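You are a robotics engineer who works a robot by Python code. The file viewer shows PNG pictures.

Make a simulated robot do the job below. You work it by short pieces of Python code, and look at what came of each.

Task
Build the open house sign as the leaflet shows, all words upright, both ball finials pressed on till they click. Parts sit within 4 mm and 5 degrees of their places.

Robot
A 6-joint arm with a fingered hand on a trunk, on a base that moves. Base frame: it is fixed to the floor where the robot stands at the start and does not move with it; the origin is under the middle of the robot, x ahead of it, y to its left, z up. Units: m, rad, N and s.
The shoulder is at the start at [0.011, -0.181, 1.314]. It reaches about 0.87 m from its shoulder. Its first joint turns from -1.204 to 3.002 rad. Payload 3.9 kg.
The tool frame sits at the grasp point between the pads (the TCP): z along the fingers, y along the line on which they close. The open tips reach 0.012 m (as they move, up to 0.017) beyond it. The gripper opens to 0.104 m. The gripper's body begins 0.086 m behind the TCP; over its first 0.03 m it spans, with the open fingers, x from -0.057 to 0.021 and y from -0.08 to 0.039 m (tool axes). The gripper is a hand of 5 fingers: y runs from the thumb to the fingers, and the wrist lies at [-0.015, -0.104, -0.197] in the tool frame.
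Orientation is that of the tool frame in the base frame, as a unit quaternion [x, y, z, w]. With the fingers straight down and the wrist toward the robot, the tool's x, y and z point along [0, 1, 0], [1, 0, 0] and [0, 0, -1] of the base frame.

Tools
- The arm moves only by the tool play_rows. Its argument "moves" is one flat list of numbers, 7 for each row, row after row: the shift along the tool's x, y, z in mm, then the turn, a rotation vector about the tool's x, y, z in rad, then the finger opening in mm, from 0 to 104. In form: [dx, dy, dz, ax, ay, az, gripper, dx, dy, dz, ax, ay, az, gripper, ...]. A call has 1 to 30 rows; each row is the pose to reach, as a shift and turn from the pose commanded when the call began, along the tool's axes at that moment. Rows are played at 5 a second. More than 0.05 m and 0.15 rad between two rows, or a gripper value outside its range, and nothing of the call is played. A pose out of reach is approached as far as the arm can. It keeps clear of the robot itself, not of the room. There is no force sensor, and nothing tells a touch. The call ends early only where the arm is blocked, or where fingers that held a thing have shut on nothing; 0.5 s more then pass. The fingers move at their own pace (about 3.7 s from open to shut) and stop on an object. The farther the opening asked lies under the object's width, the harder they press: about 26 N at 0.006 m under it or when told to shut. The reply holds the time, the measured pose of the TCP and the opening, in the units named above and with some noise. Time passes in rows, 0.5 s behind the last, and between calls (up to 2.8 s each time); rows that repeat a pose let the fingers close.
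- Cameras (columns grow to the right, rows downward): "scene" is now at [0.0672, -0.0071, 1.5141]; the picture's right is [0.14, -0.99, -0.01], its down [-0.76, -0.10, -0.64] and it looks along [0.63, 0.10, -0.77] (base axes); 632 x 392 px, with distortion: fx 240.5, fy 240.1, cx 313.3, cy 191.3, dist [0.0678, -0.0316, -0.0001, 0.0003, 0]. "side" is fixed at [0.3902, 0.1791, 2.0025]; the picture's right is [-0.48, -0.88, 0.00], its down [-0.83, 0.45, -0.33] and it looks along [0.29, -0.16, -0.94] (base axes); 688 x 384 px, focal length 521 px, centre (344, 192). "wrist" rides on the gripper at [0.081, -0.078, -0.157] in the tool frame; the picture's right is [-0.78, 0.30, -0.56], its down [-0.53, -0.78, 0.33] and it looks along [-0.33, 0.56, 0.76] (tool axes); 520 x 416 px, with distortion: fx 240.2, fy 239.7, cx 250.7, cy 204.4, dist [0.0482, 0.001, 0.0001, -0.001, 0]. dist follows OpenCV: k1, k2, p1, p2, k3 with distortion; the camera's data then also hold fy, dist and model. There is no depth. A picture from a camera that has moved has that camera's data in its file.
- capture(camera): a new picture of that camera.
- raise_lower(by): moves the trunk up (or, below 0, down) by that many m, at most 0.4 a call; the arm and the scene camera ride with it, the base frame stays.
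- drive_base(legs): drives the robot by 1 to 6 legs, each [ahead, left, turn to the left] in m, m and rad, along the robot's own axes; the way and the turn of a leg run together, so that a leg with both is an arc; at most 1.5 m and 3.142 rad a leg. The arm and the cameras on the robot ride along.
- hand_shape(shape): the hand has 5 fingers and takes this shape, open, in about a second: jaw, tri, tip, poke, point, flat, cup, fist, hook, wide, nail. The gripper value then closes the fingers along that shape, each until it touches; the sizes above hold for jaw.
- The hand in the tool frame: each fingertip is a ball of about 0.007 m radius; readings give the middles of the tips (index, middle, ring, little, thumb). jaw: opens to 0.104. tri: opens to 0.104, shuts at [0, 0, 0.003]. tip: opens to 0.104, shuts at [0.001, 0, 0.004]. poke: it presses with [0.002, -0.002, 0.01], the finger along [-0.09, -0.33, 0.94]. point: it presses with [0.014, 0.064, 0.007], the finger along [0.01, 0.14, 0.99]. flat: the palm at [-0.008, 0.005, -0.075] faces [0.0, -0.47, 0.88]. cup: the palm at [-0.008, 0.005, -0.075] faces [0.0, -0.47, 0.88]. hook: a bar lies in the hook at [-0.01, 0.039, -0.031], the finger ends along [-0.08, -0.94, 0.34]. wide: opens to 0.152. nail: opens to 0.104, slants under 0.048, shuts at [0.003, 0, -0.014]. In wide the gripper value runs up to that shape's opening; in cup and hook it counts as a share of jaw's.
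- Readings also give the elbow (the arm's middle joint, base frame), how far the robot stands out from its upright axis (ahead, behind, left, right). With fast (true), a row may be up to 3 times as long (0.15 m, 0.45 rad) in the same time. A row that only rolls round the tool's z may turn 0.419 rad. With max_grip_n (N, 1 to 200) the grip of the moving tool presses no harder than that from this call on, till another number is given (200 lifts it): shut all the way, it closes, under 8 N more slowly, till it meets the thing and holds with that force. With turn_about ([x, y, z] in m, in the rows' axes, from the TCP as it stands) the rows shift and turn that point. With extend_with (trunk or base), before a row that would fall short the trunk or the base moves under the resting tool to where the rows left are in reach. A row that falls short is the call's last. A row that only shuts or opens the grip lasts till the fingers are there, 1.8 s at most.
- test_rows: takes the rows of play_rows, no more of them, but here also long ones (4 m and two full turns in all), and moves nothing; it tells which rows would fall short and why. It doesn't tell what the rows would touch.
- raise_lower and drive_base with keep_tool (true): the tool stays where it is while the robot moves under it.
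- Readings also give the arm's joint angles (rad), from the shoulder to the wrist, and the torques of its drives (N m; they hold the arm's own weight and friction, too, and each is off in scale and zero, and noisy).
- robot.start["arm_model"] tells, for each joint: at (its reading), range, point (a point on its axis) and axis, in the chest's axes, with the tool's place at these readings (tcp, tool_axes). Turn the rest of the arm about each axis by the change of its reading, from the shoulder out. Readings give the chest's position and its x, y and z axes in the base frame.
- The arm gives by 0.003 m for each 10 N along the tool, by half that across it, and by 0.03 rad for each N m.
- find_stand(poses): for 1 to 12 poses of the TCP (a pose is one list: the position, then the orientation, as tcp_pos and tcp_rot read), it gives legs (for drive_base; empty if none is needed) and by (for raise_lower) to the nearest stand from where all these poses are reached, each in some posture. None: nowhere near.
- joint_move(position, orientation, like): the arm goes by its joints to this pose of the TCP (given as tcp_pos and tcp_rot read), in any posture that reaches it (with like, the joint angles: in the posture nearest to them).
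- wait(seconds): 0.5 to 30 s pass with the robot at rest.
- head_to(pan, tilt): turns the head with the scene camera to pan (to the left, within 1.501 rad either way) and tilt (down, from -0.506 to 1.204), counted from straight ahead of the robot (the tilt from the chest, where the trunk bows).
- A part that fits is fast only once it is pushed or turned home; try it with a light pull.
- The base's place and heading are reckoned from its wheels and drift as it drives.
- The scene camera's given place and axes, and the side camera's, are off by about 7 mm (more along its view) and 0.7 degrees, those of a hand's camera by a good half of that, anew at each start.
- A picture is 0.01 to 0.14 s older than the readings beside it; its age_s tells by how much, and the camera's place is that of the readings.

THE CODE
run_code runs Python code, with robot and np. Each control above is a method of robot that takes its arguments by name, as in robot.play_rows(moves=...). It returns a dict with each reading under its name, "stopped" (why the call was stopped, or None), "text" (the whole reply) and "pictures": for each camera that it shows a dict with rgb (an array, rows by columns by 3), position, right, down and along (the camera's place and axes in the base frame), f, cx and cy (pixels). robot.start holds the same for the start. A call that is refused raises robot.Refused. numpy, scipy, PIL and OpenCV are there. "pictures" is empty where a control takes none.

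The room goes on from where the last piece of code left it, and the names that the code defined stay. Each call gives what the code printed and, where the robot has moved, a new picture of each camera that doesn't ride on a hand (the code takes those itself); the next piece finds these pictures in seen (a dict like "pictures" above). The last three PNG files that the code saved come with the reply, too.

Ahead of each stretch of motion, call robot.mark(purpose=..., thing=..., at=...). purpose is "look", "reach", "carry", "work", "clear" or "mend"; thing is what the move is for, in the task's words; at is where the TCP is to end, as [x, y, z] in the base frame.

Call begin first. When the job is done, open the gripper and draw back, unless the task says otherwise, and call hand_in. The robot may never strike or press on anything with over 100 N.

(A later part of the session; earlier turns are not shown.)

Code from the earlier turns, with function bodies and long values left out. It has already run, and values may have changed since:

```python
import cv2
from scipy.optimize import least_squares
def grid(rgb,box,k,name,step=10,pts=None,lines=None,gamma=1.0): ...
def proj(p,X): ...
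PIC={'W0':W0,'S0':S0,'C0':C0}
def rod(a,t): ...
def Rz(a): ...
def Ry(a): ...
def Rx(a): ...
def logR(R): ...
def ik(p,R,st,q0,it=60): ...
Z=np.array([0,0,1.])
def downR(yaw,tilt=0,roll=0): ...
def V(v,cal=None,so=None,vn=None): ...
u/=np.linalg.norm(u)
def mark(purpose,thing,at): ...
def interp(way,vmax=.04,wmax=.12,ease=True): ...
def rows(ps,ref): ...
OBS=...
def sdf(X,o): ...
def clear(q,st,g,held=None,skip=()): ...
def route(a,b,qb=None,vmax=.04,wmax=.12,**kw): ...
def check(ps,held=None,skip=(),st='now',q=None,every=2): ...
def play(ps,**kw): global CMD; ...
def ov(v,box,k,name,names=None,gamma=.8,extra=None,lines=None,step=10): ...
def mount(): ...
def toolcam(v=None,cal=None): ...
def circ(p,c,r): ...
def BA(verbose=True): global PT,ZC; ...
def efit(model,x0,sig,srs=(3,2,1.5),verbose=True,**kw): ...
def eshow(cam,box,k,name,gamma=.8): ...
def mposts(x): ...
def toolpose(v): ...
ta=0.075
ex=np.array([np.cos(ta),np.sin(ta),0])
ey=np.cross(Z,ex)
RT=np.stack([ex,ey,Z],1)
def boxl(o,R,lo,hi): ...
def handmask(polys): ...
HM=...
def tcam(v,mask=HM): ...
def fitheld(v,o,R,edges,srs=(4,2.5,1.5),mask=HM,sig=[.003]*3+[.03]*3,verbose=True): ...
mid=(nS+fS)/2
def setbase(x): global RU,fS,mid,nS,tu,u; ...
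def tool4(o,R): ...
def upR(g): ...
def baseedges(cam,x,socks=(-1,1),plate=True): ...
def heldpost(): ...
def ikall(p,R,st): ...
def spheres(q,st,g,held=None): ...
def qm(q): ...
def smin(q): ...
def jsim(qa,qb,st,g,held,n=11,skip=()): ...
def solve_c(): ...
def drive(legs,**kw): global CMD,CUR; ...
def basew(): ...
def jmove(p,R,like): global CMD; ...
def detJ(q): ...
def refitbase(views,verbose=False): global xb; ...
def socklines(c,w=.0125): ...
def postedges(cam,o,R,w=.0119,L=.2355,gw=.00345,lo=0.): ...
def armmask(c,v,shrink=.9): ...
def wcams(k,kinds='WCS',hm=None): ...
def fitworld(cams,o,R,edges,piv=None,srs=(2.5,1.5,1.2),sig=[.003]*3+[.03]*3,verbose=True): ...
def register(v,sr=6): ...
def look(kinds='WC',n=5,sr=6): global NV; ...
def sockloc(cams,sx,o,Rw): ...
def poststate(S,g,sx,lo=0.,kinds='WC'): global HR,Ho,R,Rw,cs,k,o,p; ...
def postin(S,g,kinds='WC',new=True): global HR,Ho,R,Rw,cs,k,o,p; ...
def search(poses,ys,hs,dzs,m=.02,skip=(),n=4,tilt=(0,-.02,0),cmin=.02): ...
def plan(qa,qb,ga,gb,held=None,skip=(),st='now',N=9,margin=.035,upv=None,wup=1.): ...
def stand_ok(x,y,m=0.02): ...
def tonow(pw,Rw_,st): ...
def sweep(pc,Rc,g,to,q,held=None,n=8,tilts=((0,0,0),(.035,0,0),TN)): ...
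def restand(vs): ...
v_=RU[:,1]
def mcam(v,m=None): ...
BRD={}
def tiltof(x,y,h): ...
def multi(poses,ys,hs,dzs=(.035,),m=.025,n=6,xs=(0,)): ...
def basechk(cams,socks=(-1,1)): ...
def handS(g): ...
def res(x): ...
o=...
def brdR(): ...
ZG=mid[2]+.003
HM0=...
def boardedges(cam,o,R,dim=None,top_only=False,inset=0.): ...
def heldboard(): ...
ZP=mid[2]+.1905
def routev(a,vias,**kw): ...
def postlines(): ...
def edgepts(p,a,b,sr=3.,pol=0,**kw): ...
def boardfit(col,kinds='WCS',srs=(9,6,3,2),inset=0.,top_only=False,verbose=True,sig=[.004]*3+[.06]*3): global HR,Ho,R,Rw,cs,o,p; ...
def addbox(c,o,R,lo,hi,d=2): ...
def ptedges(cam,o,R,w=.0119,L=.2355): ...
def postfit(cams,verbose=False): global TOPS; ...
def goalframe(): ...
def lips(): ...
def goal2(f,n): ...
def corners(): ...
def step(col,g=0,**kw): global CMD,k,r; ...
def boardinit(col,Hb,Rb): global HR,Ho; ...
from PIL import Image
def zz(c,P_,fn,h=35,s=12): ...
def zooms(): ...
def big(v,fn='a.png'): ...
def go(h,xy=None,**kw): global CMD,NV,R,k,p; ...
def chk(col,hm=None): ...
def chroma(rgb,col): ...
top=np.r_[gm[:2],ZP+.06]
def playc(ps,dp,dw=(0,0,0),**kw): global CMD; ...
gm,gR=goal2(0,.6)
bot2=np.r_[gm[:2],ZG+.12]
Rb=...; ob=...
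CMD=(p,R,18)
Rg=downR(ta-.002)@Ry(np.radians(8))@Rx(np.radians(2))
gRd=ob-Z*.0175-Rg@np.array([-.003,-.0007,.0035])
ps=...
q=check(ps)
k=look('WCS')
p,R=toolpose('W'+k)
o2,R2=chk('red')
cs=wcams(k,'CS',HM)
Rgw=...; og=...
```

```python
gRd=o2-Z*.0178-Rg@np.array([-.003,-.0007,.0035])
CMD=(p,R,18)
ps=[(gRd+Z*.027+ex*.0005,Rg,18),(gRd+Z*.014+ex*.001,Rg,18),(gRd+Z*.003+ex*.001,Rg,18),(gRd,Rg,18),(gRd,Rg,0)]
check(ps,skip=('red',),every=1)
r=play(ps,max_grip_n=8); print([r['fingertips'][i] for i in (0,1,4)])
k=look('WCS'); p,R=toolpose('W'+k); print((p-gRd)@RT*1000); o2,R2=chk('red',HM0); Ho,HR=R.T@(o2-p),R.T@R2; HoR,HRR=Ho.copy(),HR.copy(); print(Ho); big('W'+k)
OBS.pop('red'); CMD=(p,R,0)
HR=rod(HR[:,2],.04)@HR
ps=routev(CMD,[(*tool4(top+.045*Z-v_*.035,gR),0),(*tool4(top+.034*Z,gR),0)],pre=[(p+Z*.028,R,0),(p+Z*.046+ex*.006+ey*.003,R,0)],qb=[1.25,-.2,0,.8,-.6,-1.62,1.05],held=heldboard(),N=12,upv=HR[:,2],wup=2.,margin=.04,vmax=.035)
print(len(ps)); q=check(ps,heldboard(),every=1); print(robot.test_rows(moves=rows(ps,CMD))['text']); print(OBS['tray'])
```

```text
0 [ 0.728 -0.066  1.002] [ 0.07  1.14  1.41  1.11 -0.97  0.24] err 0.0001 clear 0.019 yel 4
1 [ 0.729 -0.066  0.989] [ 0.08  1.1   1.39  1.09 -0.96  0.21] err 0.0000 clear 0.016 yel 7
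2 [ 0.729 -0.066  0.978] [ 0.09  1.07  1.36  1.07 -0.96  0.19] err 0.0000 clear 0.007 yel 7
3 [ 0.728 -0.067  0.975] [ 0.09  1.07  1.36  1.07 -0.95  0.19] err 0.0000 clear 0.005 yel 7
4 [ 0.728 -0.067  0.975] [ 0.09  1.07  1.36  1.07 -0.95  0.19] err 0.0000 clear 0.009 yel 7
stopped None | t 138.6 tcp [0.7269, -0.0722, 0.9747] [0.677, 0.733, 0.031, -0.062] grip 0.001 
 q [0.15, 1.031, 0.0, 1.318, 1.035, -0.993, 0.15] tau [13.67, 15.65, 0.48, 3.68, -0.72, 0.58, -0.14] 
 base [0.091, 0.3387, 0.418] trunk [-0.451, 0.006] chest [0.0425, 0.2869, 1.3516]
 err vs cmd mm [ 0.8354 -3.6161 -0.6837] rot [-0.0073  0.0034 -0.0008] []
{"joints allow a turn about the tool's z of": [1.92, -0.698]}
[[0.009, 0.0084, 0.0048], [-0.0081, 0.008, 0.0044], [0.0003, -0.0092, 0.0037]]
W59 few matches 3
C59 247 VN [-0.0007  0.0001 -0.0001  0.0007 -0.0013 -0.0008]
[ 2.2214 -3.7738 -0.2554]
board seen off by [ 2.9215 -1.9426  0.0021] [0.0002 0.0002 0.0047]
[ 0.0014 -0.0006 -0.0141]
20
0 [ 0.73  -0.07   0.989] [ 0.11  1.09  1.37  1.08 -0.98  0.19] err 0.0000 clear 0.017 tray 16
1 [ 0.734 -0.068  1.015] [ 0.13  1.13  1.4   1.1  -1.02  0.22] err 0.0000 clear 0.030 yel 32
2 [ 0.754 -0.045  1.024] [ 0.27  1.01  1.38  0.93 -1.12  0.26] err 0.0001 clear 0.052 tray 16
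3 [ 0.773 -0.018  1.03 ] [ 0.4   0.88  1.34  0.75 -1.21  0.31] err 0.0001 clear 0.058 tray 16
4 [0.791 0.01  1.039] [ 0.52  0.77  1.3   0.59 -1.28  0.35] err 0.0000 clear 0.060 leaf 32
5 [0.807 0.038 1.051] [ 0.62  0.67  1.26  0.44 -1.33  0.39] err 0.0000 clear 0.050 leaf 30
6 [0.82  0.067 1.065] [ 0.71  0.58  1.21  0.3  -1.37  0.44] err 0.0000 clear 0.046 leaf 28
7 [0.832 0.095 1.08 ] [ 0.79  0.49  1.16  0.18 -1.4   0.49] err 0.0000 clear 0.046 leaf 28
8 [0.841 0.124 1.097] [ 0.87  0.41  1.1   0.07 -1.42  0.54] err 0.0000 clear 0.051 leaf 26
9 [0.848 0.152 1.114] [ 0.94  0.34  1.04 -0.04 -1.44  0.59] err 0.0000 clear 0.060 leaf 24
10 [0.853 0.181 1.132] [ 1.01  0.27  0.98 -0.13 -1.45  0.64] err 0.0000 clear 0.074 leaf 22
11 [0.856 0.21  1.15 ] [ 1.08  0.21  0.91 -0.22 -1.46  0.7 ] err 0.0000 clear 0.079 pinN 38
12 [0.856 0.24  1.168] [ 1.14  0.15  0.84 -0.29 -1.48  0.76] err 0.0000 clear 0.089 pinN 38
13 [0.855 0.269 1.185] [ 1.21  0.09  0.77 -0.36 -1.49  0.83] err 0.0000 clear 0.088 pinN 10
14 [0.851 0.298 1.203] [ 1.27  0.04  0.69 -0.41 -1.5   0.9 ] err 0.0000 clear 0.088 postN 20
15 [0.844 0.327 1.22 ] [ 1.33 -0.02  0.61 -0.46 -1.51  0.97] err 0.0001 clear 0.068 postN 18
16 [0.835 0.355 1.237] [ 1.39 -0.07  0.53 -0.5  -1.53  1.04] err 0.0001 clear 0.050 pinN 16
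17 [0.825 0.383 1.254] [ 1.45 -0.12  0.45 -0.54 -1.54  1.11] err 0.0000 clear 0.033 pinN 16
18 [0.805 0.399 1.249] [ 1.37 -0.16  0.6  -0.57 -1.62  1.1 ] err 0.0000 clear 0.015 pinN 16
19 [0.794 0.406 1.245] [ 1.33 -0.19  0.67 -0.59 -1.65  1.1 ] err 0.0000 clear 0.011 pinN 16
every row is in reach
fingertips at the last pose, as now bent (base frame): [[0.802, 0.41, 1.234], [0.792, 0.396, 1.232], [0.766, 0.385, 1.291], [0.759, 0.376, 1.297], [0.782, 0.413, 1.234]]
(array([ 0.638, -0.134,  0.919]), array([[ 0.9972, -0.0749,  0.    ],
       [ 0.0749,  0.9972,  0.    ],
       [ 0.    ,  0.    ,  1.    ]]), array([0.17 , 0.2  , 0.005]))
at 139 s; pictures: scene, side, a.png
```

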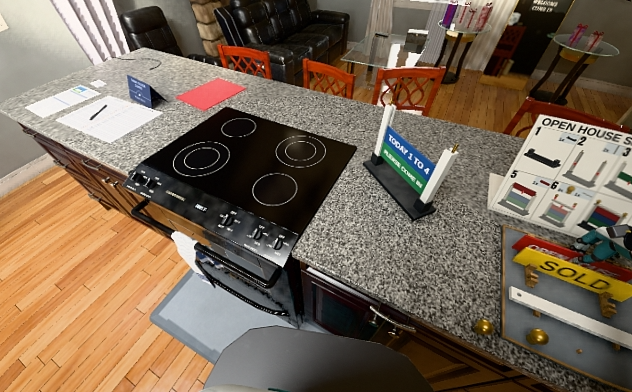

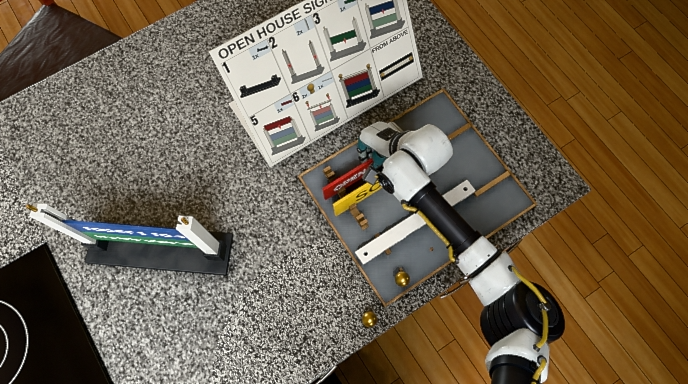

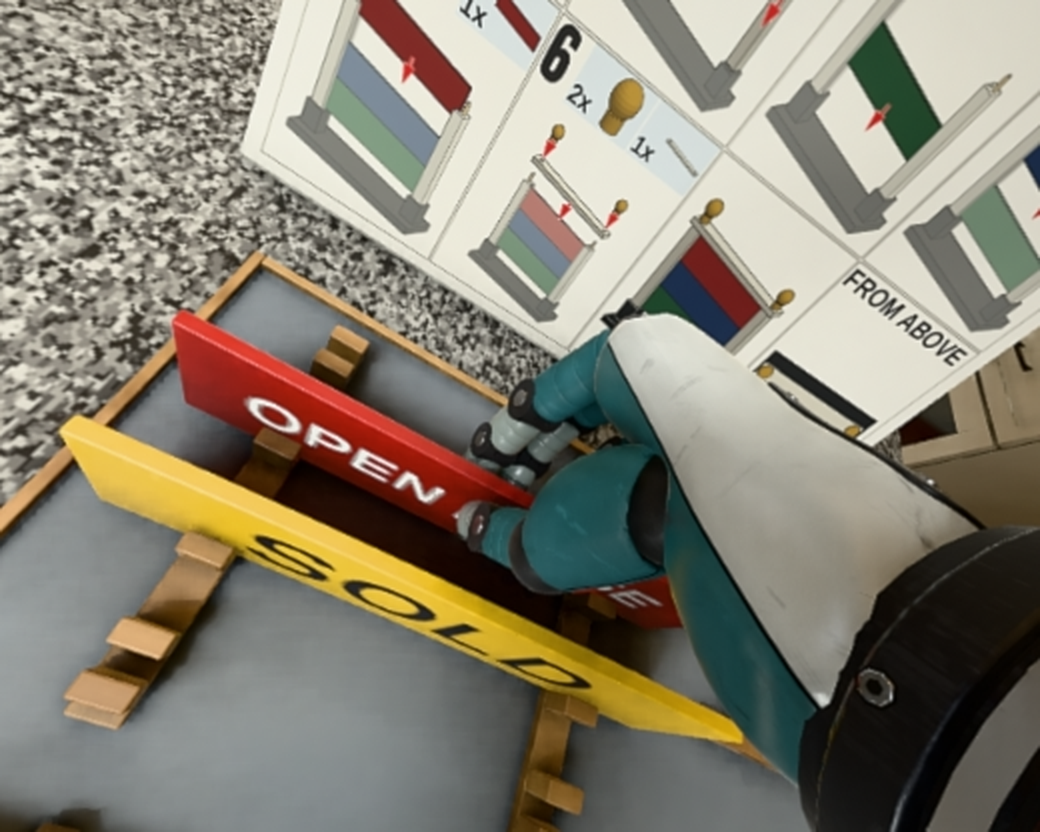

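```python
ps=routev(CMD,[(*tool4(top+.043*Z-v_*.035,gR),0),(*tool4(top+.038*Z,gR),0)],pre=[(p+Z*.034,R,0),(p+Z*.05+ex*.006+ey*.003,R,0)],qb=[1.25,-.2,0,.8,-.6,-1.62,1.05],held=heldboard(),N=12,upv=HR[:,2],wup=2.,margin=.05,vmax=.035)
ps=[(p+Z*.005,R,0)]+ps
print(len(ps)); q=check(ps,heldboard()); t_=robot.test_rows(moves=rows(ps,CMD))['text']; print(t_); assert t_.startswith('every')
mark('carry','red board',tool4(np.r_[gm[:2],ZG+.18],gR)[0])
r=playc(ps,(-.002,.001,.008),(.012,-.008,-.003)); print([r['fingertips'][i] for i in (0,1,4)])
k=look('WCS'); boardinit('red',HoR,HRR); boardfit('red',verbose=False,srs=(6,4,3,2)); big('W'+k); print(Ho)
```

```text
21
0 [ 0.73 -0.07  0.98] [ 0.11  1.07  1.35  1.07 -0.97  0.17] err 0.0000 clear 0.008 tray 16
2 [ 0.732 -0.069  1.015] [ 0.11  1.14  1.41  1.11 -1.01  0.23] err 0.0000 clear 0.028 yel 32
4 [ 0.77  -0.021  1.034] [ 0.38  0.91  1.36  0.78 -1.21  0.3 ] err 0.0001 clear 0.062 tray 16
6 [0.803 0.035 1.055] [ 0.61  0.69  1.28  0.47 -1.34  0.39] err 0.0000 clear 0.057 leaf 30
8 [0.828 0.092 1.084] [ 0.78  0.51  1.19  0.2  -1.41  0.48] err 0.0000 clear 0.050 leaf 28
10 [0.845 0.149 1.116] [ 0.93  0.35  1.07 -0.02 -1.45  0.58] err 0.0000 clear 0.063 leaf 24
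12 [0.854 0.208 1.151] [ 1.07  0.22  0.94 -0.21 -1.48  0.69] err 0.0000 clear 0.081 pinN 38
14 [0.853 0.266 1.185] [ 1.2   0.1   0.79 -0.35 -1.49  0.82] err 0.0000 clear 0.088 pinN 10
16 [0.844 0.325 1.219] [ 1.32 -0.01  0.63 -0.46 -1.52  0.96] err 0.0001 clear 0.069 postN 18
18 [0.825 0.382 1.251] [ 1.44 -0.12  0.46 -0.54 -1.54  1.11] err 0.0000 clear 0.032 pinN 16
20 [0.794 0.406 1.249] [ 1.34 -0.19  0.67 -0.59 -1.66  1.1 ] err 0.0000 clear 0.014 pinN 16
every row is in reach
fingertips at the last pose, as now bent (base frame): [[0.801, 0.41, 1.238], [0.791, 0.396, 1.236], [0.766, 0.385, 1.295], [0.759, 0.376, 1.3], [0.782, 0.413, 1.238]]
stopped None | t 143.3 tcp [0.7893, 0.4073, 1.2451] [0.89, 0.451, 0.049, -0.043] grip 0.0004 
 q [1.344, -0.183, 0.0, 0.63, -0.585, -1.634, 1.11] tau [31.06, -1.41, 0.37, 5.77, -1.04, 0.4, -0.08] 
 base [0.091, 0.3387, 0.418] trunk [-0.451, 0.006] chest [0.0443, 0.2924, 1.3515]
 err vs cmd mm [  1.3796   1.765  -12.5702] rot [-0.019   0.0109  0.0023] []
{"joints allow a turn about the tool's z of": [0.524, -2.269]}
[[0.009, 0.0074, 0.0046], [-0.0088, 0.0079, 0.004], [0.0003, -0.0092, 0.0037]]
W60 230 VN [-0.001   0.0025 -0.0014 -0.0005 -0.002  -0.0005]
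C60 112 VN [-0.0007  0.0002 -0.0003  0.0006 -0.0016 -0.001 ]
coarse [0.03 0.1 ]
in-hand change [0.4093 0.0198 0.9256] [-0.0156  0.0095 -0.0084]
tool err [ 1.9018  4.8152 -5.2992] [-0.0013  0.0046  0.0027]
far corner [122.0109   8.1363  32.5244] near corner [-116.9849    9.0478   31.441 ] rot [ 0.0817 -0.0047 -0.0036]
[ 0.0019  0.0008 -0.0131]
at 143 s; pictures: scene, side, a.png
```

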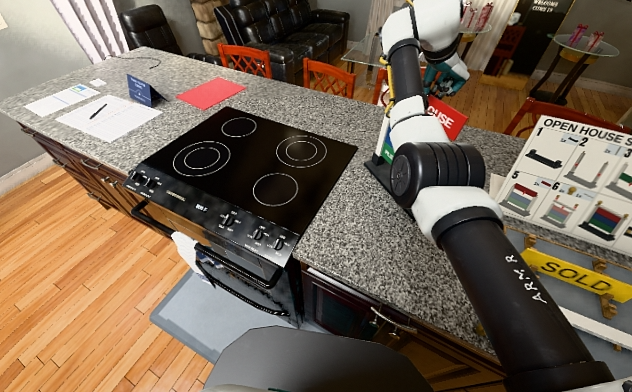

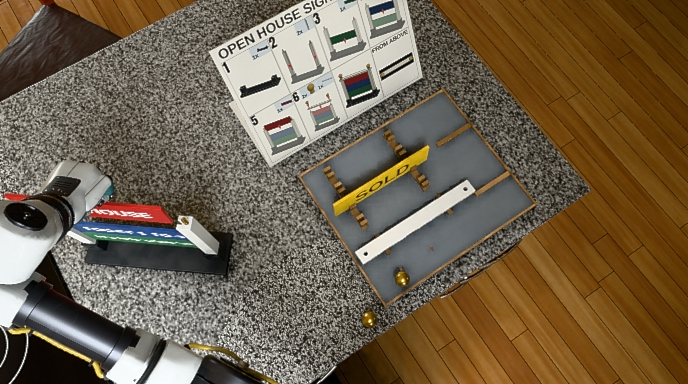

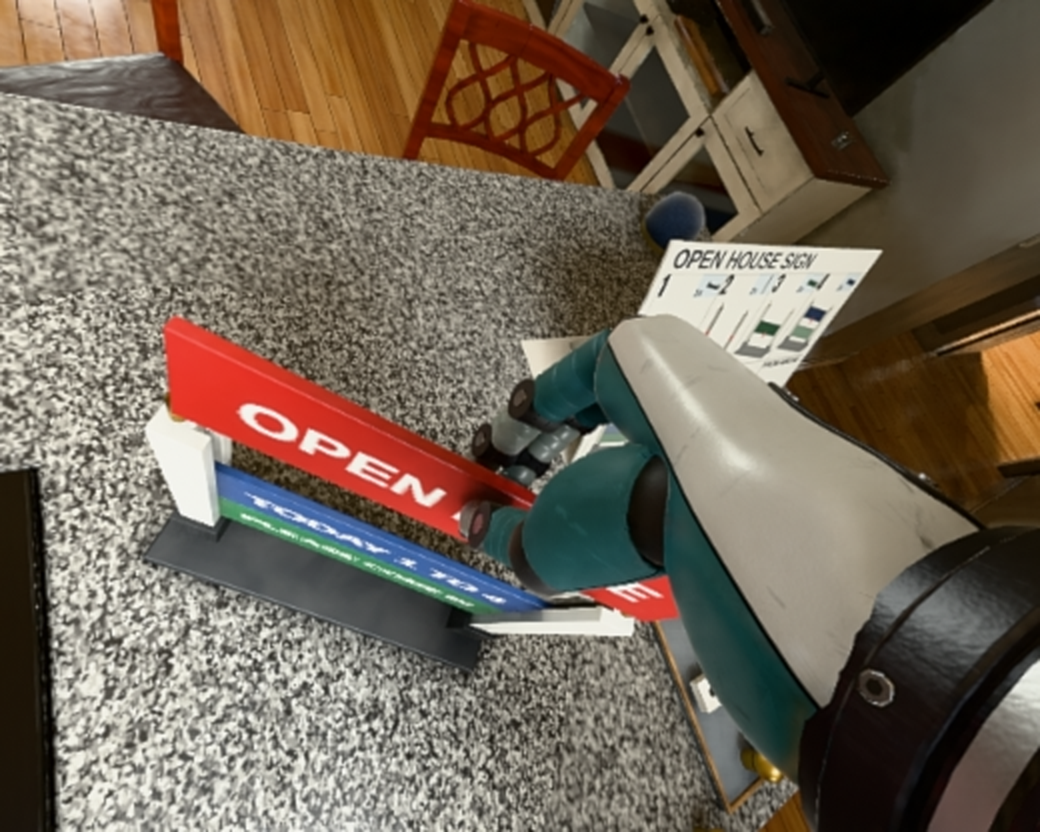

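```python
boardfit('red',verbose=False,srs=(3,2,2))
gm,gR=goal2(0.0,.6)
CMD=(p,R,0)
a=tool4(gm+Z*(.06+.024),gR)
ps=interp([CMD,(*a,0)],vmax=.01,wmax=.045,ease=False)+[(*tool4(gm+Z*(.06+x/1000),gR),0) for x in (15,7,2.5)]
t_=robot.test_rows(moves=rows(ps,CMD))['text']; assert t_.startswith('every')
r=play(ps); print([r['fingertips'][i] for i in (0,1,4)])
k=look('WCS'); boardfit('red',verbose=False,srs=(6,4,3,2)); print(corners()); lips(); zooms()
```

```text
in-hand change [-0.0069  0.0056 -0.0129] [ 0. -0. -0.]
tool err [ 1.9018  4.8152 -5.2992] [-0.0013  0.0046  0.0027]
far corner [122.0002   8.1364  32.5326] near corner [-116.9957    9.0417   31.4568] rot [ 0.0818 -0.0047 -0.0036]
stopped None | t 145.1 tcp [0.7896, 0.405, 1.217] [0.888, 0.454, 0.07, -0.008] grip 0.0004 
 q [1.225, -0.201, 0.0, 0.74, -0.682, -1.583, 1.103] tau [29.92, -2.0, 0.43, 6.0, -1.07, 0.44, -0.1] 
 base [0.091, 0.3387, 0.418] trunk [-0.451, 0.006] chest [0.0443, 0.2924, 1.3515]
 err vs cmd mm [0.3    0.7755 1.9827] rot [ 0.0037 -0.003  -0.0024] []
{"joints allow a turn about the tool's z of": [0.524, -2.269]}
[[0.009, 0.0074, 0.0046], [-0.0088, 0.0079, 0.004], [0.0003, -0.0092, 0.0037]]
W61 196 VN [-0.      0.0012  0.0002  0.0002  0.0012 -0.0033]
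C61 108 VN [-0.0005  0.0003 -0.0003  0.0008 -0.0016 -0.0008]
in-hand change [-0.6751 -0.3403 -0.8457] [-0.0022  0.007  -0.0037]
tool err [-0.0768  0.8732  3.5172] [-0.0011 -0.0012  0.0008]
far corner [118.8663   1.5984   7.7038] near corner [-120.1256    1.1078    5.8047] rot [-0.004  -0.0079  0.002 ]
(array([119.1126,   1.6032,   7.7038]), array([-119.8773,    0.5011,    5.8047]))
groove centres by lips [0.85 0.59]
at 145 s; pictures: scene, side, a.png, b.png, c.png
```

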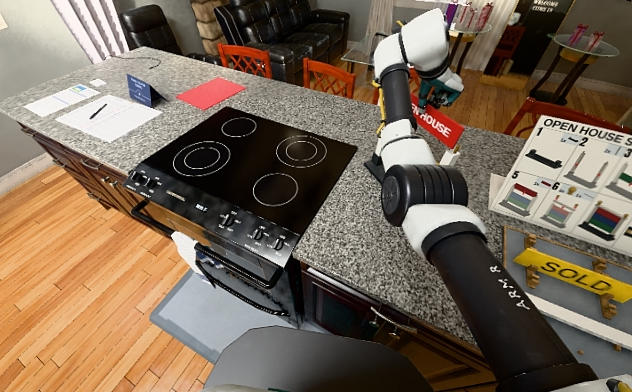

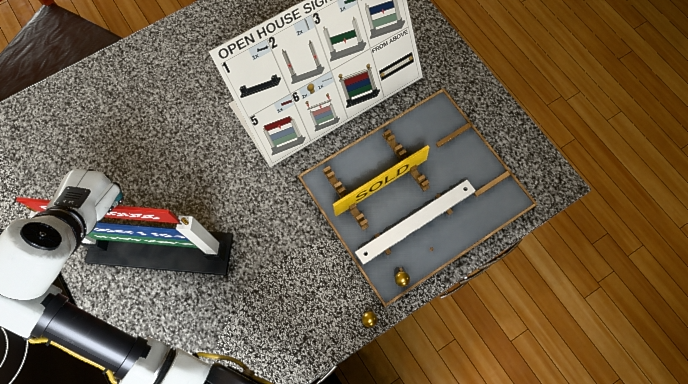

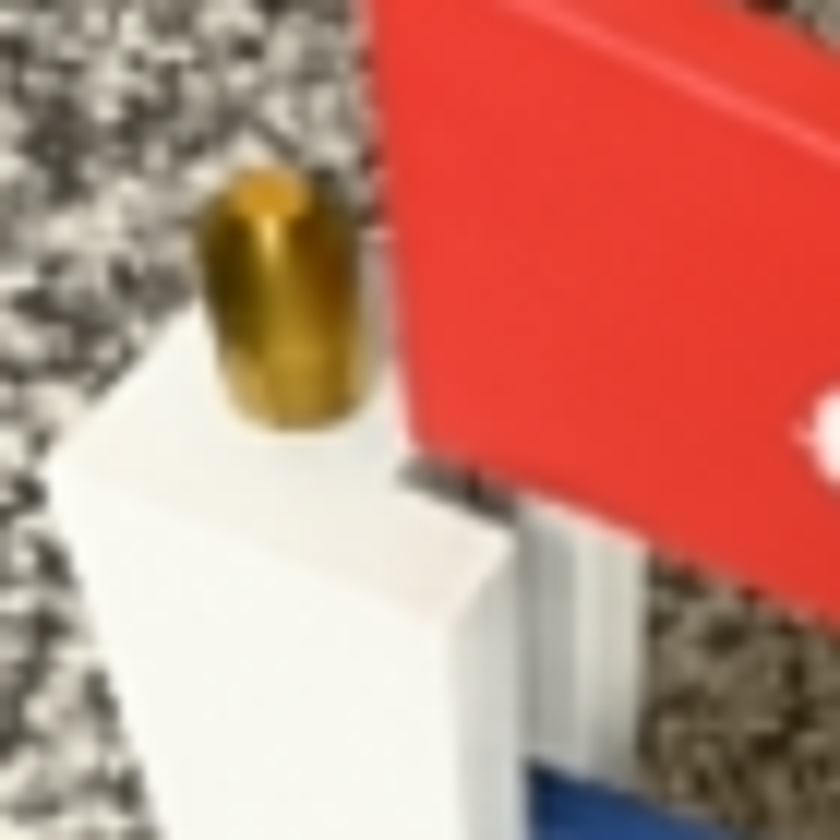

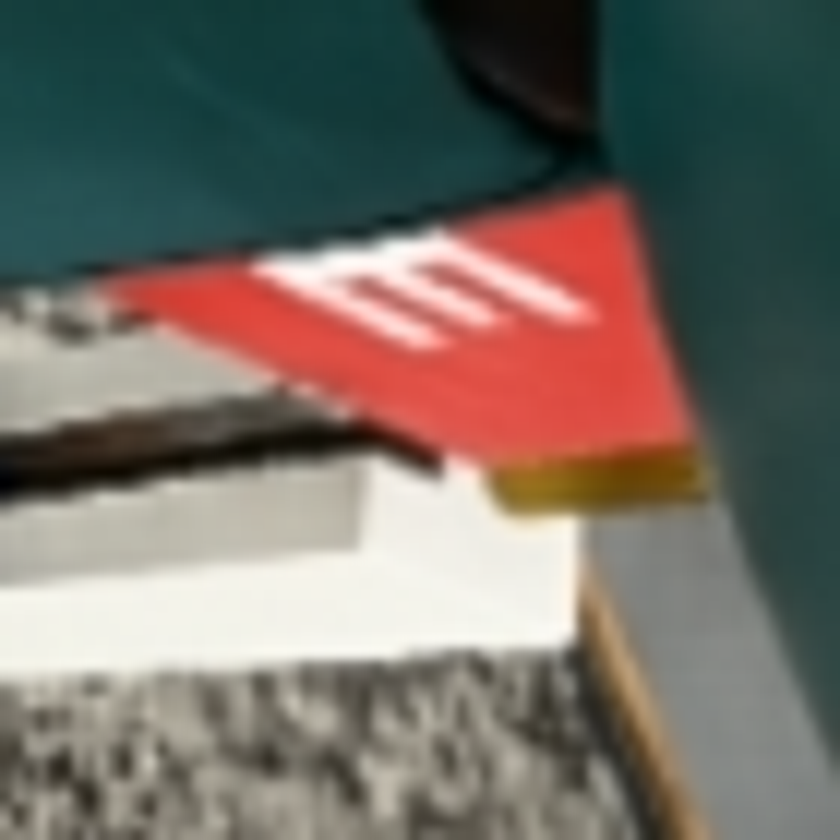

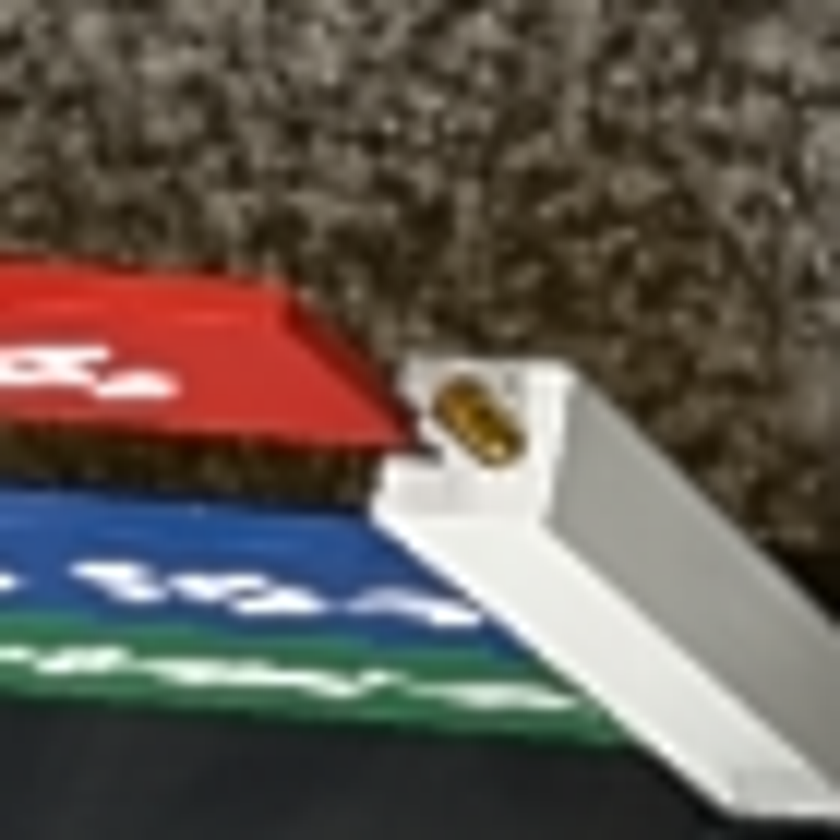

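```python
gm,gR=goal2(0.1,.6)
CMD=(p,R,0)
ps=[(*tool4(gm-u*.0004+Z*(.06+x/1000),gR),0) for x in (4,1,-2,-6)]
r=play(ps); print([r['fingertips'][i] for i in (0,1,4)])
k=look('WCS'); boardfit('red',verbose=False,srs=(6,4,3,2)); print(corners()); zooms()
```

```text
stopped None | t 147.0 tcp [0.7903, 0.4048, 1.2079] [0.889, 0.453, 0.066, -0.005] grip 0.0004 
 q [1.215, -0.201, 0.0, 0.723, -0.689, -1.567, 1.115] tau [30.7, -1.78, 0.3, 5.81, -1.1, 0.41, -0.1] 
 base [0.091, 0.3387, 0.418] trunk [-0.451, 0.006] chest [0.0442, 0.2924, 1.3515]
 err vs cmd mm [0.5873 0.5218 2.1226] rot [-0.0012 -0.0046 -0.0021] []
{"joints allow a turn about the tool's z of": [0.524, -2.269]}
[[0.009, 0.0074, 0.0046], [-0.0088, 0.0079, 0.004], [0.0003, -0.0092, 0.0037]]
W62 199 VN [-0.      0.0019 -0.0015  0.0025 -0.0003 -0.001 ]
C62 110 VN [-0.0004  0.0003 -0.0002  0.0008 -0.0017 -0.0008]
in-hand change [-0.1759  0.0457 -0.0315] [ 0.0002  0.0045 -0.003 ]
tool err [0.2805 1.0407 1.1837] [-0.0046 -0.0018  0.0001]
far corner [119.2902   1.2698  -4.0734] near corner [-119.7051    0.9791   -5.5349] rot [-0.0049 -0.0061  0.0012]
(array([119.538 ,   1.1747,  -4.0734]), array([-119.4562,    0.3744,   -5.5349]))
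at 147 s; pictures: scene, side, a.png, b.png, c.png
```

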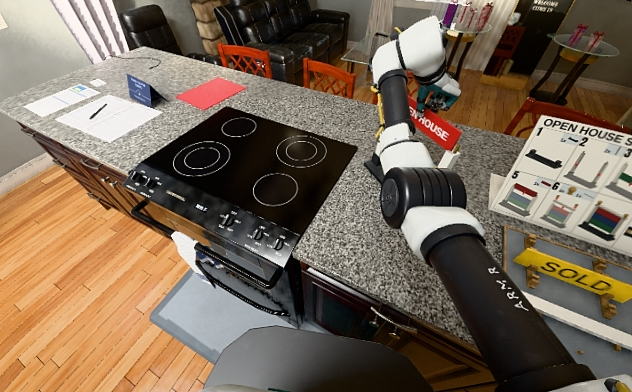

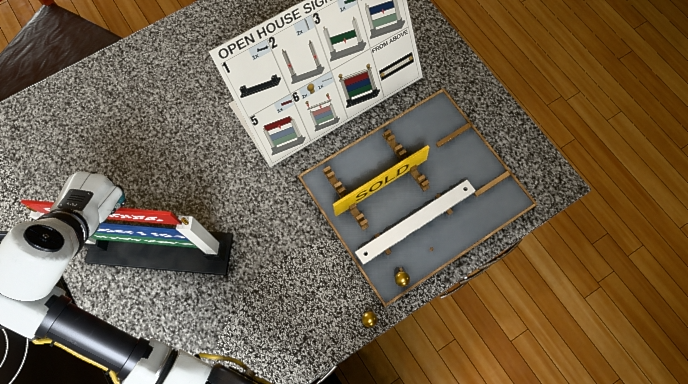

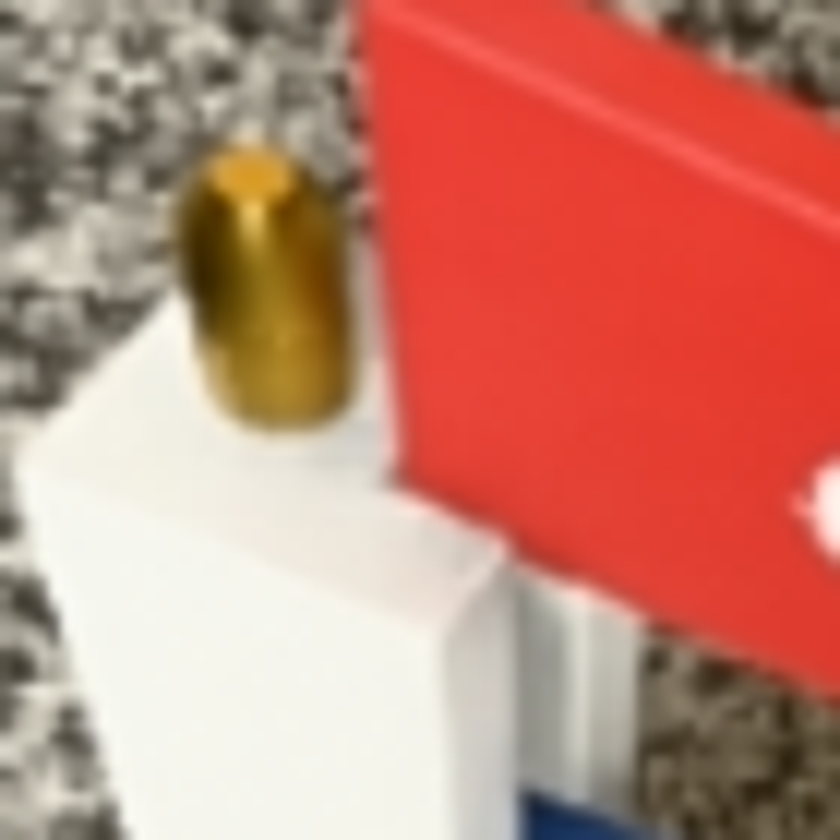

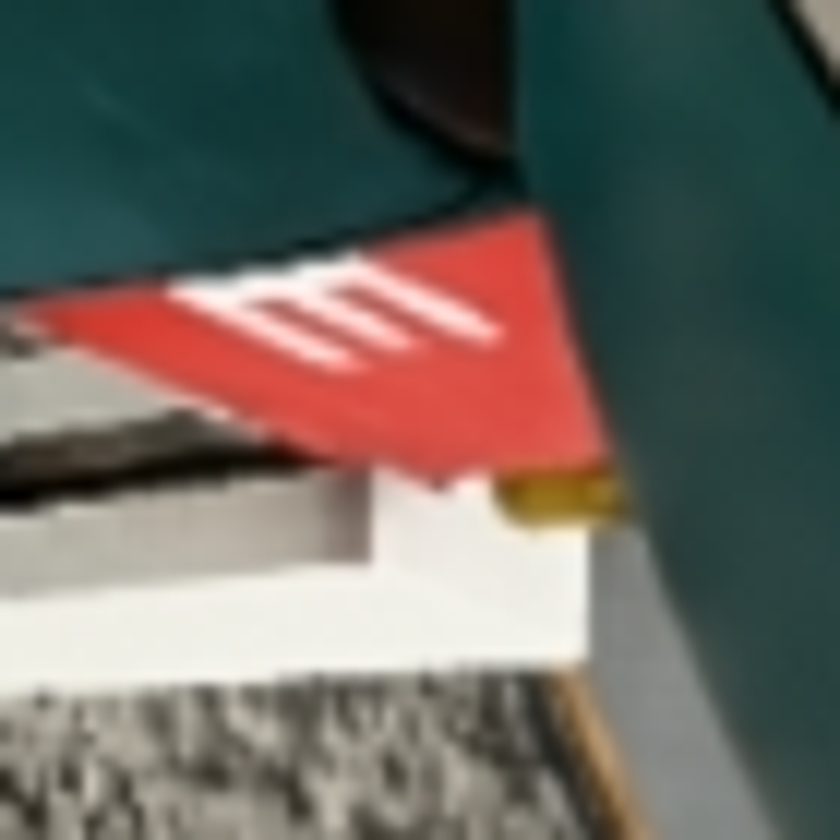

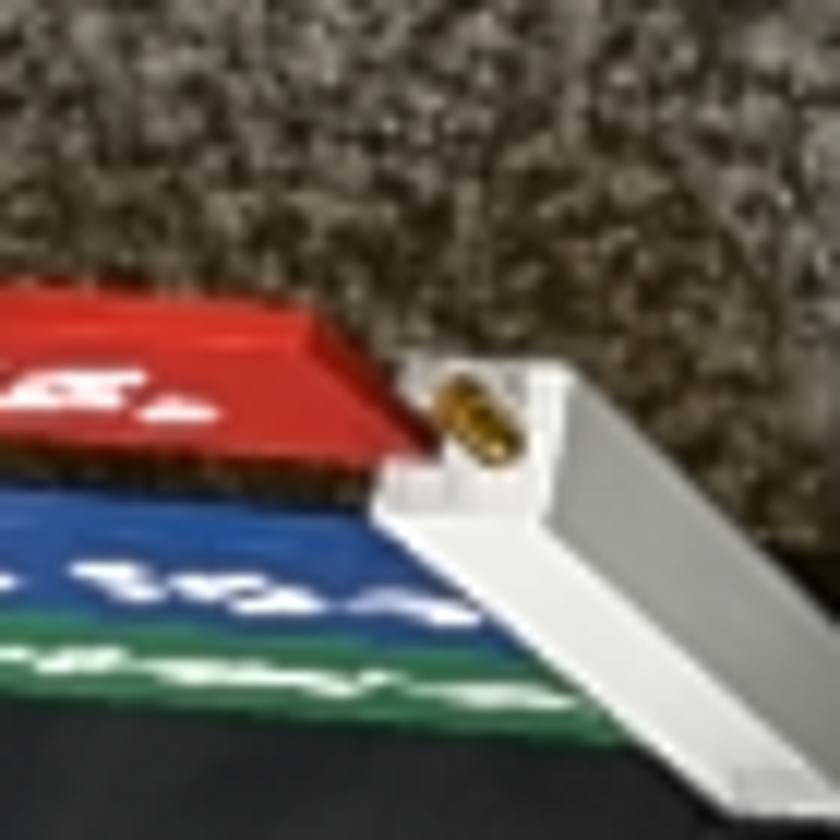

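```python
gm,gR=goal2(0.3,.7)
CMD=(p,R,0); bot3=np.r_[gm[:2],ZG+.18]
ps=interp([CMD,(*tool4(bot3-Z*.0005,gR),0)],vmax=.012,wmax=.02,ease=True); print(len(ps))
r=play(ps); print([r['fingertips'][i] for i in (0,1,4)])
k=look('WCS'); boardfit('red',inset=.012,top_only=True,verbose=False,srs=(3,2,2))
print('top over its place',(o[2]-bot3[2])*1000); big('W'+k)
```

```text
7
stopped None | t 149.2 tcp [0.791, 0.4039, 1.1456] [0.891, 0.45, 0.065, -0.007] grip 0.0008 
 q [1.117, -0.195, 0.0, 0.712, -0.702, -1.484, 1.176] tau [25.87, -2.61, 0.4, 4.7, -0.83, 0.2, -0.14] 
 base [0.091, 0.3387, 0.418] trunk [-0.451, 0.006] chest [0.0435, 0.2919, 1.3512]
 err vs cmd mm [ 1.1485 -0.9544  1.8382] rot [ 0.0052 -0.0034 -0.0062] []
{"joints allow a turn about the tool's z of": [0.524, -2.269]}
[[0.009, 0.0074, 0.0046], [-0.0088, 0.0079, 0.004], [0.0003, -0.0092, 0.0037]]
W63 186 VN [-0.0008  0.0013 -0.0022  0.0008 -0.0014 -0.0012]
C63 122 VN [-0.0006 -0.      0.      0.0004 -0.0014 -0.0009]
in-hand change [-0.0031  0.2509  0.0692] [ 0.0014  0.0006 -0.0051]
tool err [ 0.8004 -0.2871  1.7171] [ 0.0005 -0.0053 -0.0034]
far corner [120.313    0.0509 -65.6551] near corner [-118.6831    0.0096  -67.0302] rot [ 0.0013 -0.0058  0.0002]
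top over its place 1.156308998677913
at 149 s; pictures: scene, side, a.png
```

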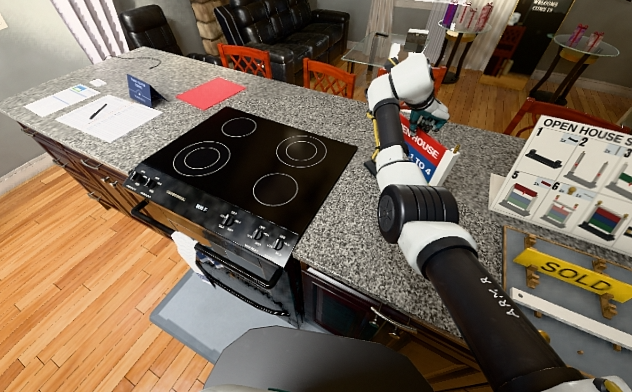

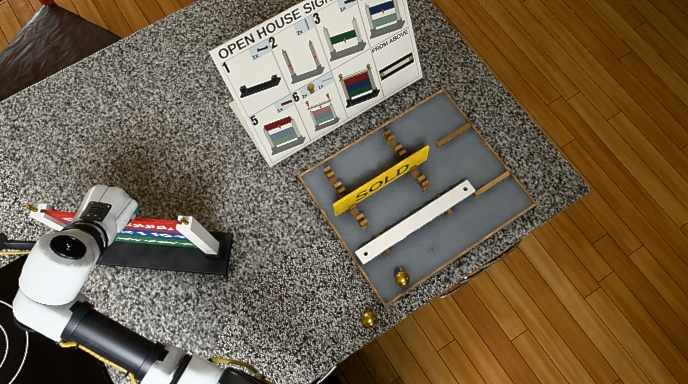

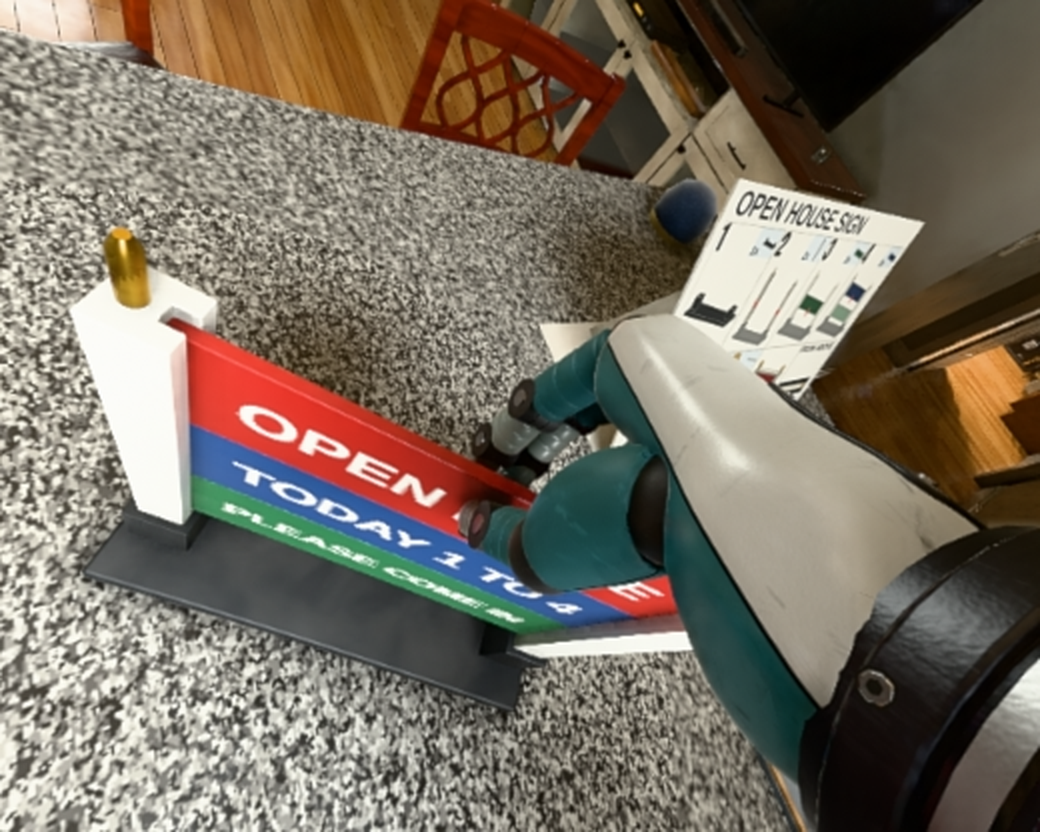

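```python
def railedges(cam,o,R,D=None,bottom=True):
    L,W_,T=RD_ if D is None else D; l,w=L/2,W_/2
    f=lambda *c:o+R@np.array(c); c=R.T@(cam['position']-o); E=[]
    for sy in (-1,1):
        z=-T if sy*c[1]>w+.005 else 0
        for a,b in ((-l+.004,0),(0,l-.004)): E.append((cam,f(a,sy*w,z),f(b,sy*w,z)))
    for sx in (-1,1):
        z=-T if sx*c[0]>l+.005 else 0
        E.append((cam,f(sx*l,-w+.003,z),f(sx*l,w-.003,z)))
    return E
cs=sum([wcams(j,'W',HM) for j in ('47','48','49','50')],[])+wcams('47','C',HM)+wcams(k,'S',HM)
for c in cs: c['img']=None
def mod(x):
    return sum([railedges(c,x[:3],Rz(x[3]),x[4:7]) for c in cs],[])
xr=efit(mod,[.5765,-.094,.944,ta+np.pi/2,.29,.03,.01],[.003,.003,.003,.02,.004,.003,.003],srs=(6,4,3,2))
RD_=xr[4:7]; RAIL=(xr[:3],Rz(xr[3]))
L_=boxl(*RAIL,(-RD_[0]/2,-RD_[1]/2,-RD_[2]),(RD_[0]/2,RD_[1]/2,0))
ov('W47',(10,255,130,345),9,'a.png',names=[],lines=L_,gamma=2); ov('W47',(230,330,320,410),10,'b.png',names=[],lines=L_,gamma=2); ov('C47',(445,235,600,300),7,'c.png',names=[],lines=L_,gamma=2)
```

```text
fit [ 0.5775 -0.0946  0.9446  1.6416  0.2897  0.0302  0.007 ] 
 sd [0.     0.0001 0.0003 0.0001 0.0004 0.     0.0008] 
 edges [(57, 0.05), (60, 0.04), (60, -0.0), (60, 0.02), (13, 0.1), (18, -0.06), (60, -0.06), (60, -0.05), (49, -0.07), (60, -0.02), (13, -0.03), (22, 0.0), (60, -0.05), (60, -0.06), (40, 0.05), (56, -0.0), (11, -0.08), (13, -0.05), (55, 0.04), (60, 0.06), (59, -0.0), (60, 0.02), (12, 0.02), (17, 0.08), None, None, None, None, None, None, (31, 0.22), (33, 0.22), (31, 0.05), (33, -0.01), (5, -0.07), (5, 0.24)]
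at 149 s; pictures: a.png, b.png, c.png
```

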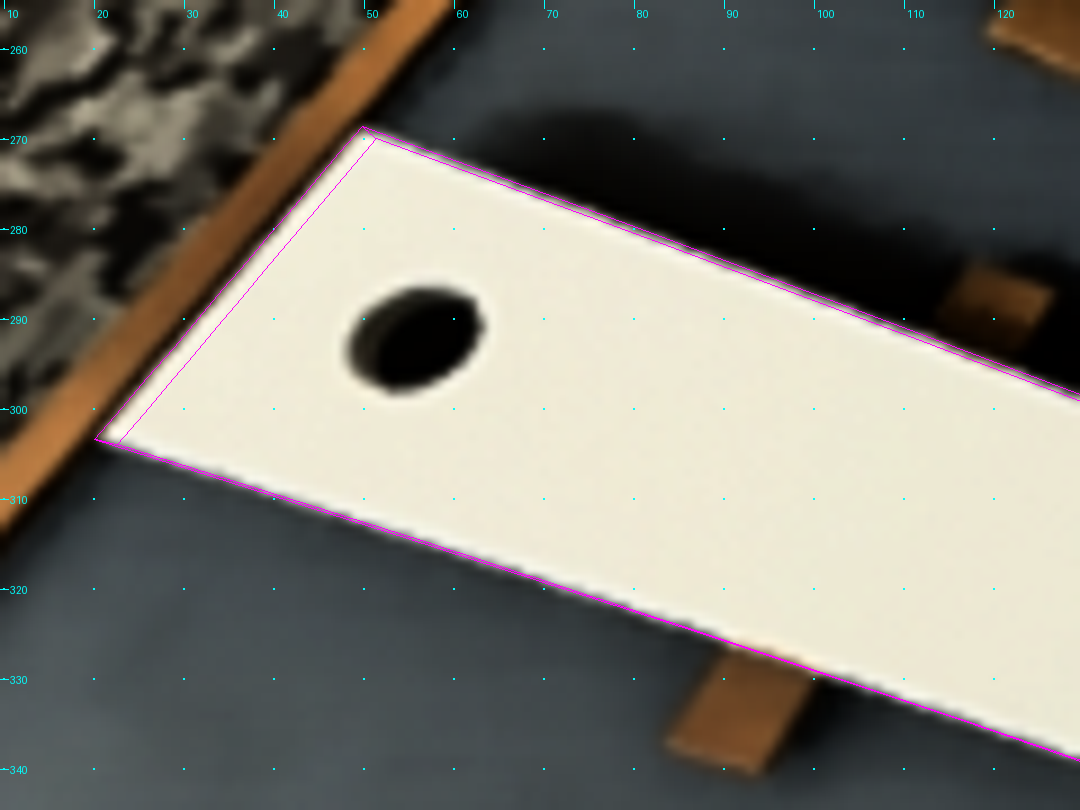

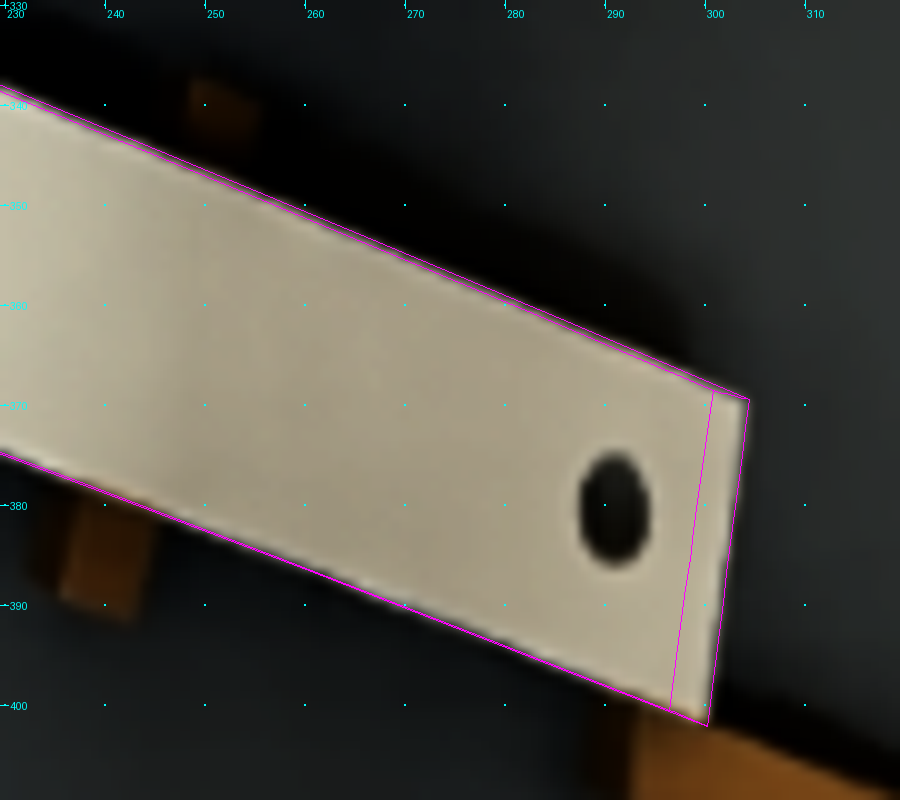

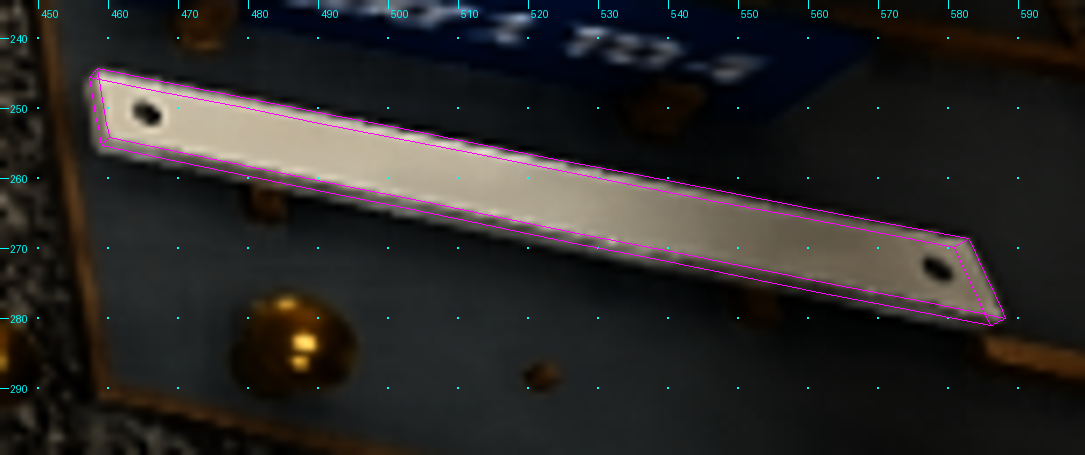

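```python
def hole(c,X,n=Z,r0=.0048,thr=None):
    """outline of a dark hole around X in the plane through X with normal n -> centre, radius"""
    g=c['rgb'].astype(np.float32).mean(2); a=np.cross(n,[1,0,0.]); a/=np.linalg.norm(a); b=np.cross(n,a)
    for it in range(3):
        P_=[]
        for t in np.linspace(0,2*np.pi,36,endpoint=False):
            d=np.cos(t)*a+np.sin(t)*b; rr=np.linspace(.002,.009,57); uv=proj(c,X+rr[:,None]*d).astype(np.float32)
            s=cv2.remap(g,uv[None,:,0],uv[None,:,1],cv2.INTER_LINEAR)[0]; ds=np.gradient(s); i=ds.argmax(); w=np.clip(ds-ds[i]*.5,0,None); w[np.abs(np.arange(57)-i)>10]=0
            if w.sum()>0: P_.append((w@rr)/w.sum()*np.array([np.cos(t),np.sin(t)]))
        P_=np.array(P_); s_=least_squares(lambda x:np.hypot(*(P_-x[:2]).T)-x[2],[0,0,r0],loss='soft_l1',f_scale=.0002).x; X=X+s_[0]*a+s_[1]*b
    return X,s_[2]
for j in ('47','48','49','50'):
    c=V('W'+j)
    for sg in (1,-1):
        X,r_=hole(c,RAIL[0]+RAIL[1][:,0]*.129*sg); print(j,sg,(X-RAIL[0])@RAIL[1]*1000,r_*2000)
cs=[V('C47'),V('C50'),V('C46')]
def mod(x): return sum([railedges(c,RAIL[0]+[x[0],0,0],RAIL[1],(RD_[0],RD_[1],x[1]))[:4] for c in cs],[])
efit(mod,[0,.009],[.003,.003])
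print(TOPS,OBS['pinF'],OBS['pinN'])
ims=[]
for v in ('W39','W53','W55','W63','W57','W43'):
    c=V(v); x,y=proj(c,(np.r_[mid[:2],ZP+.015]+u*.13)[None])[0]; x=int(max(x,30));y=int(y)
    grid(c['rgb'],(x-30,y-30,x+30,y+30),7,'t.png',step=10); ims.append(np.array(Image.open('t.png')))
Image.fromarray(np.vstack([np.hstack(ims[:3]),np.hstack(ims[3:])])).save('a.png')
ims=[]
for v,sg in (('W52',-1),('S58',-1),('S58',1),('C58',-1),('C58',1),('C47',-1)):
    c=V(v); x,y=proj(c,(np.r_[mid[:2],ZP+.015]+u*.13*sg)[None])[0]; x=int(max(x,15));y=int(y)
    grid(c['rgb'],(x-15,y-15,x+15,y+15),14,'t.png',step=5); ims.append(np.array(Image.open('t.png')))
Image.fromarray(np.vstack([np.hstack(ims[:3]),np.hstack(ims[3:])])).save('b.png')
import os; os.remove('t.png')
```

```text
47 1 [128.8929   0.056    0.    ] 9.207759239080055
47 -1 [-128.6207   -0.0209    0.    ] 9.472240056835405
48 1 [129.008    0.1058   0.    ] 9.334813050518457
48 -1 [-128.9573    0.0828    0.    ] 9.298949707074563
49 1 [128.8895   0.0692   0.    ] 9.453704803407394
49 -1 [-128.8818    0.0044    0.    ] 9.295056452139299
50 1 [129.0332   0.0565   0.    ] 9.172393651946775
50 -1 [-128.6118   -0.0031    0.    ] 9.203808669402859
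fit [-0.0005  0.0113] 
 sd [0.0001 0.0002] 
 edges [(31, -0.04), (30, 0.05), (31, -0.02), (27, 0.02), (31, -0.04), (30, 0.04), (32, -0.03), (29, 0.02), (23, -0.0), (37, 0.01), (24, -0.03), (36, 0.01)]
{'F': array([0.8597, 0.5027, 1.1655]), 'N': array([0.7278, 0.309 , 1.165 ])} (array([0.867 , 0.514 , 1.1788]), array([[ 0.5605, -0.8281,  0.    ],
       [ 0.8281,  0.5605,  0.    ],
       [ 0.    ,  0.    ,  1.    ]]), array([0.004, 0.004, 0.014])) (array([0.7211, 0.2984, 1.1788]), array([[ 0.5605, -0.8281,  0.    ],
       [ 0.8281,  0.5605,  0.    ],
       [ 0.    ,  0.    ,  1.    ]]), array([0.004, 0.004, 0.014]))
at 149 s; pictures: a.png, b.png
```

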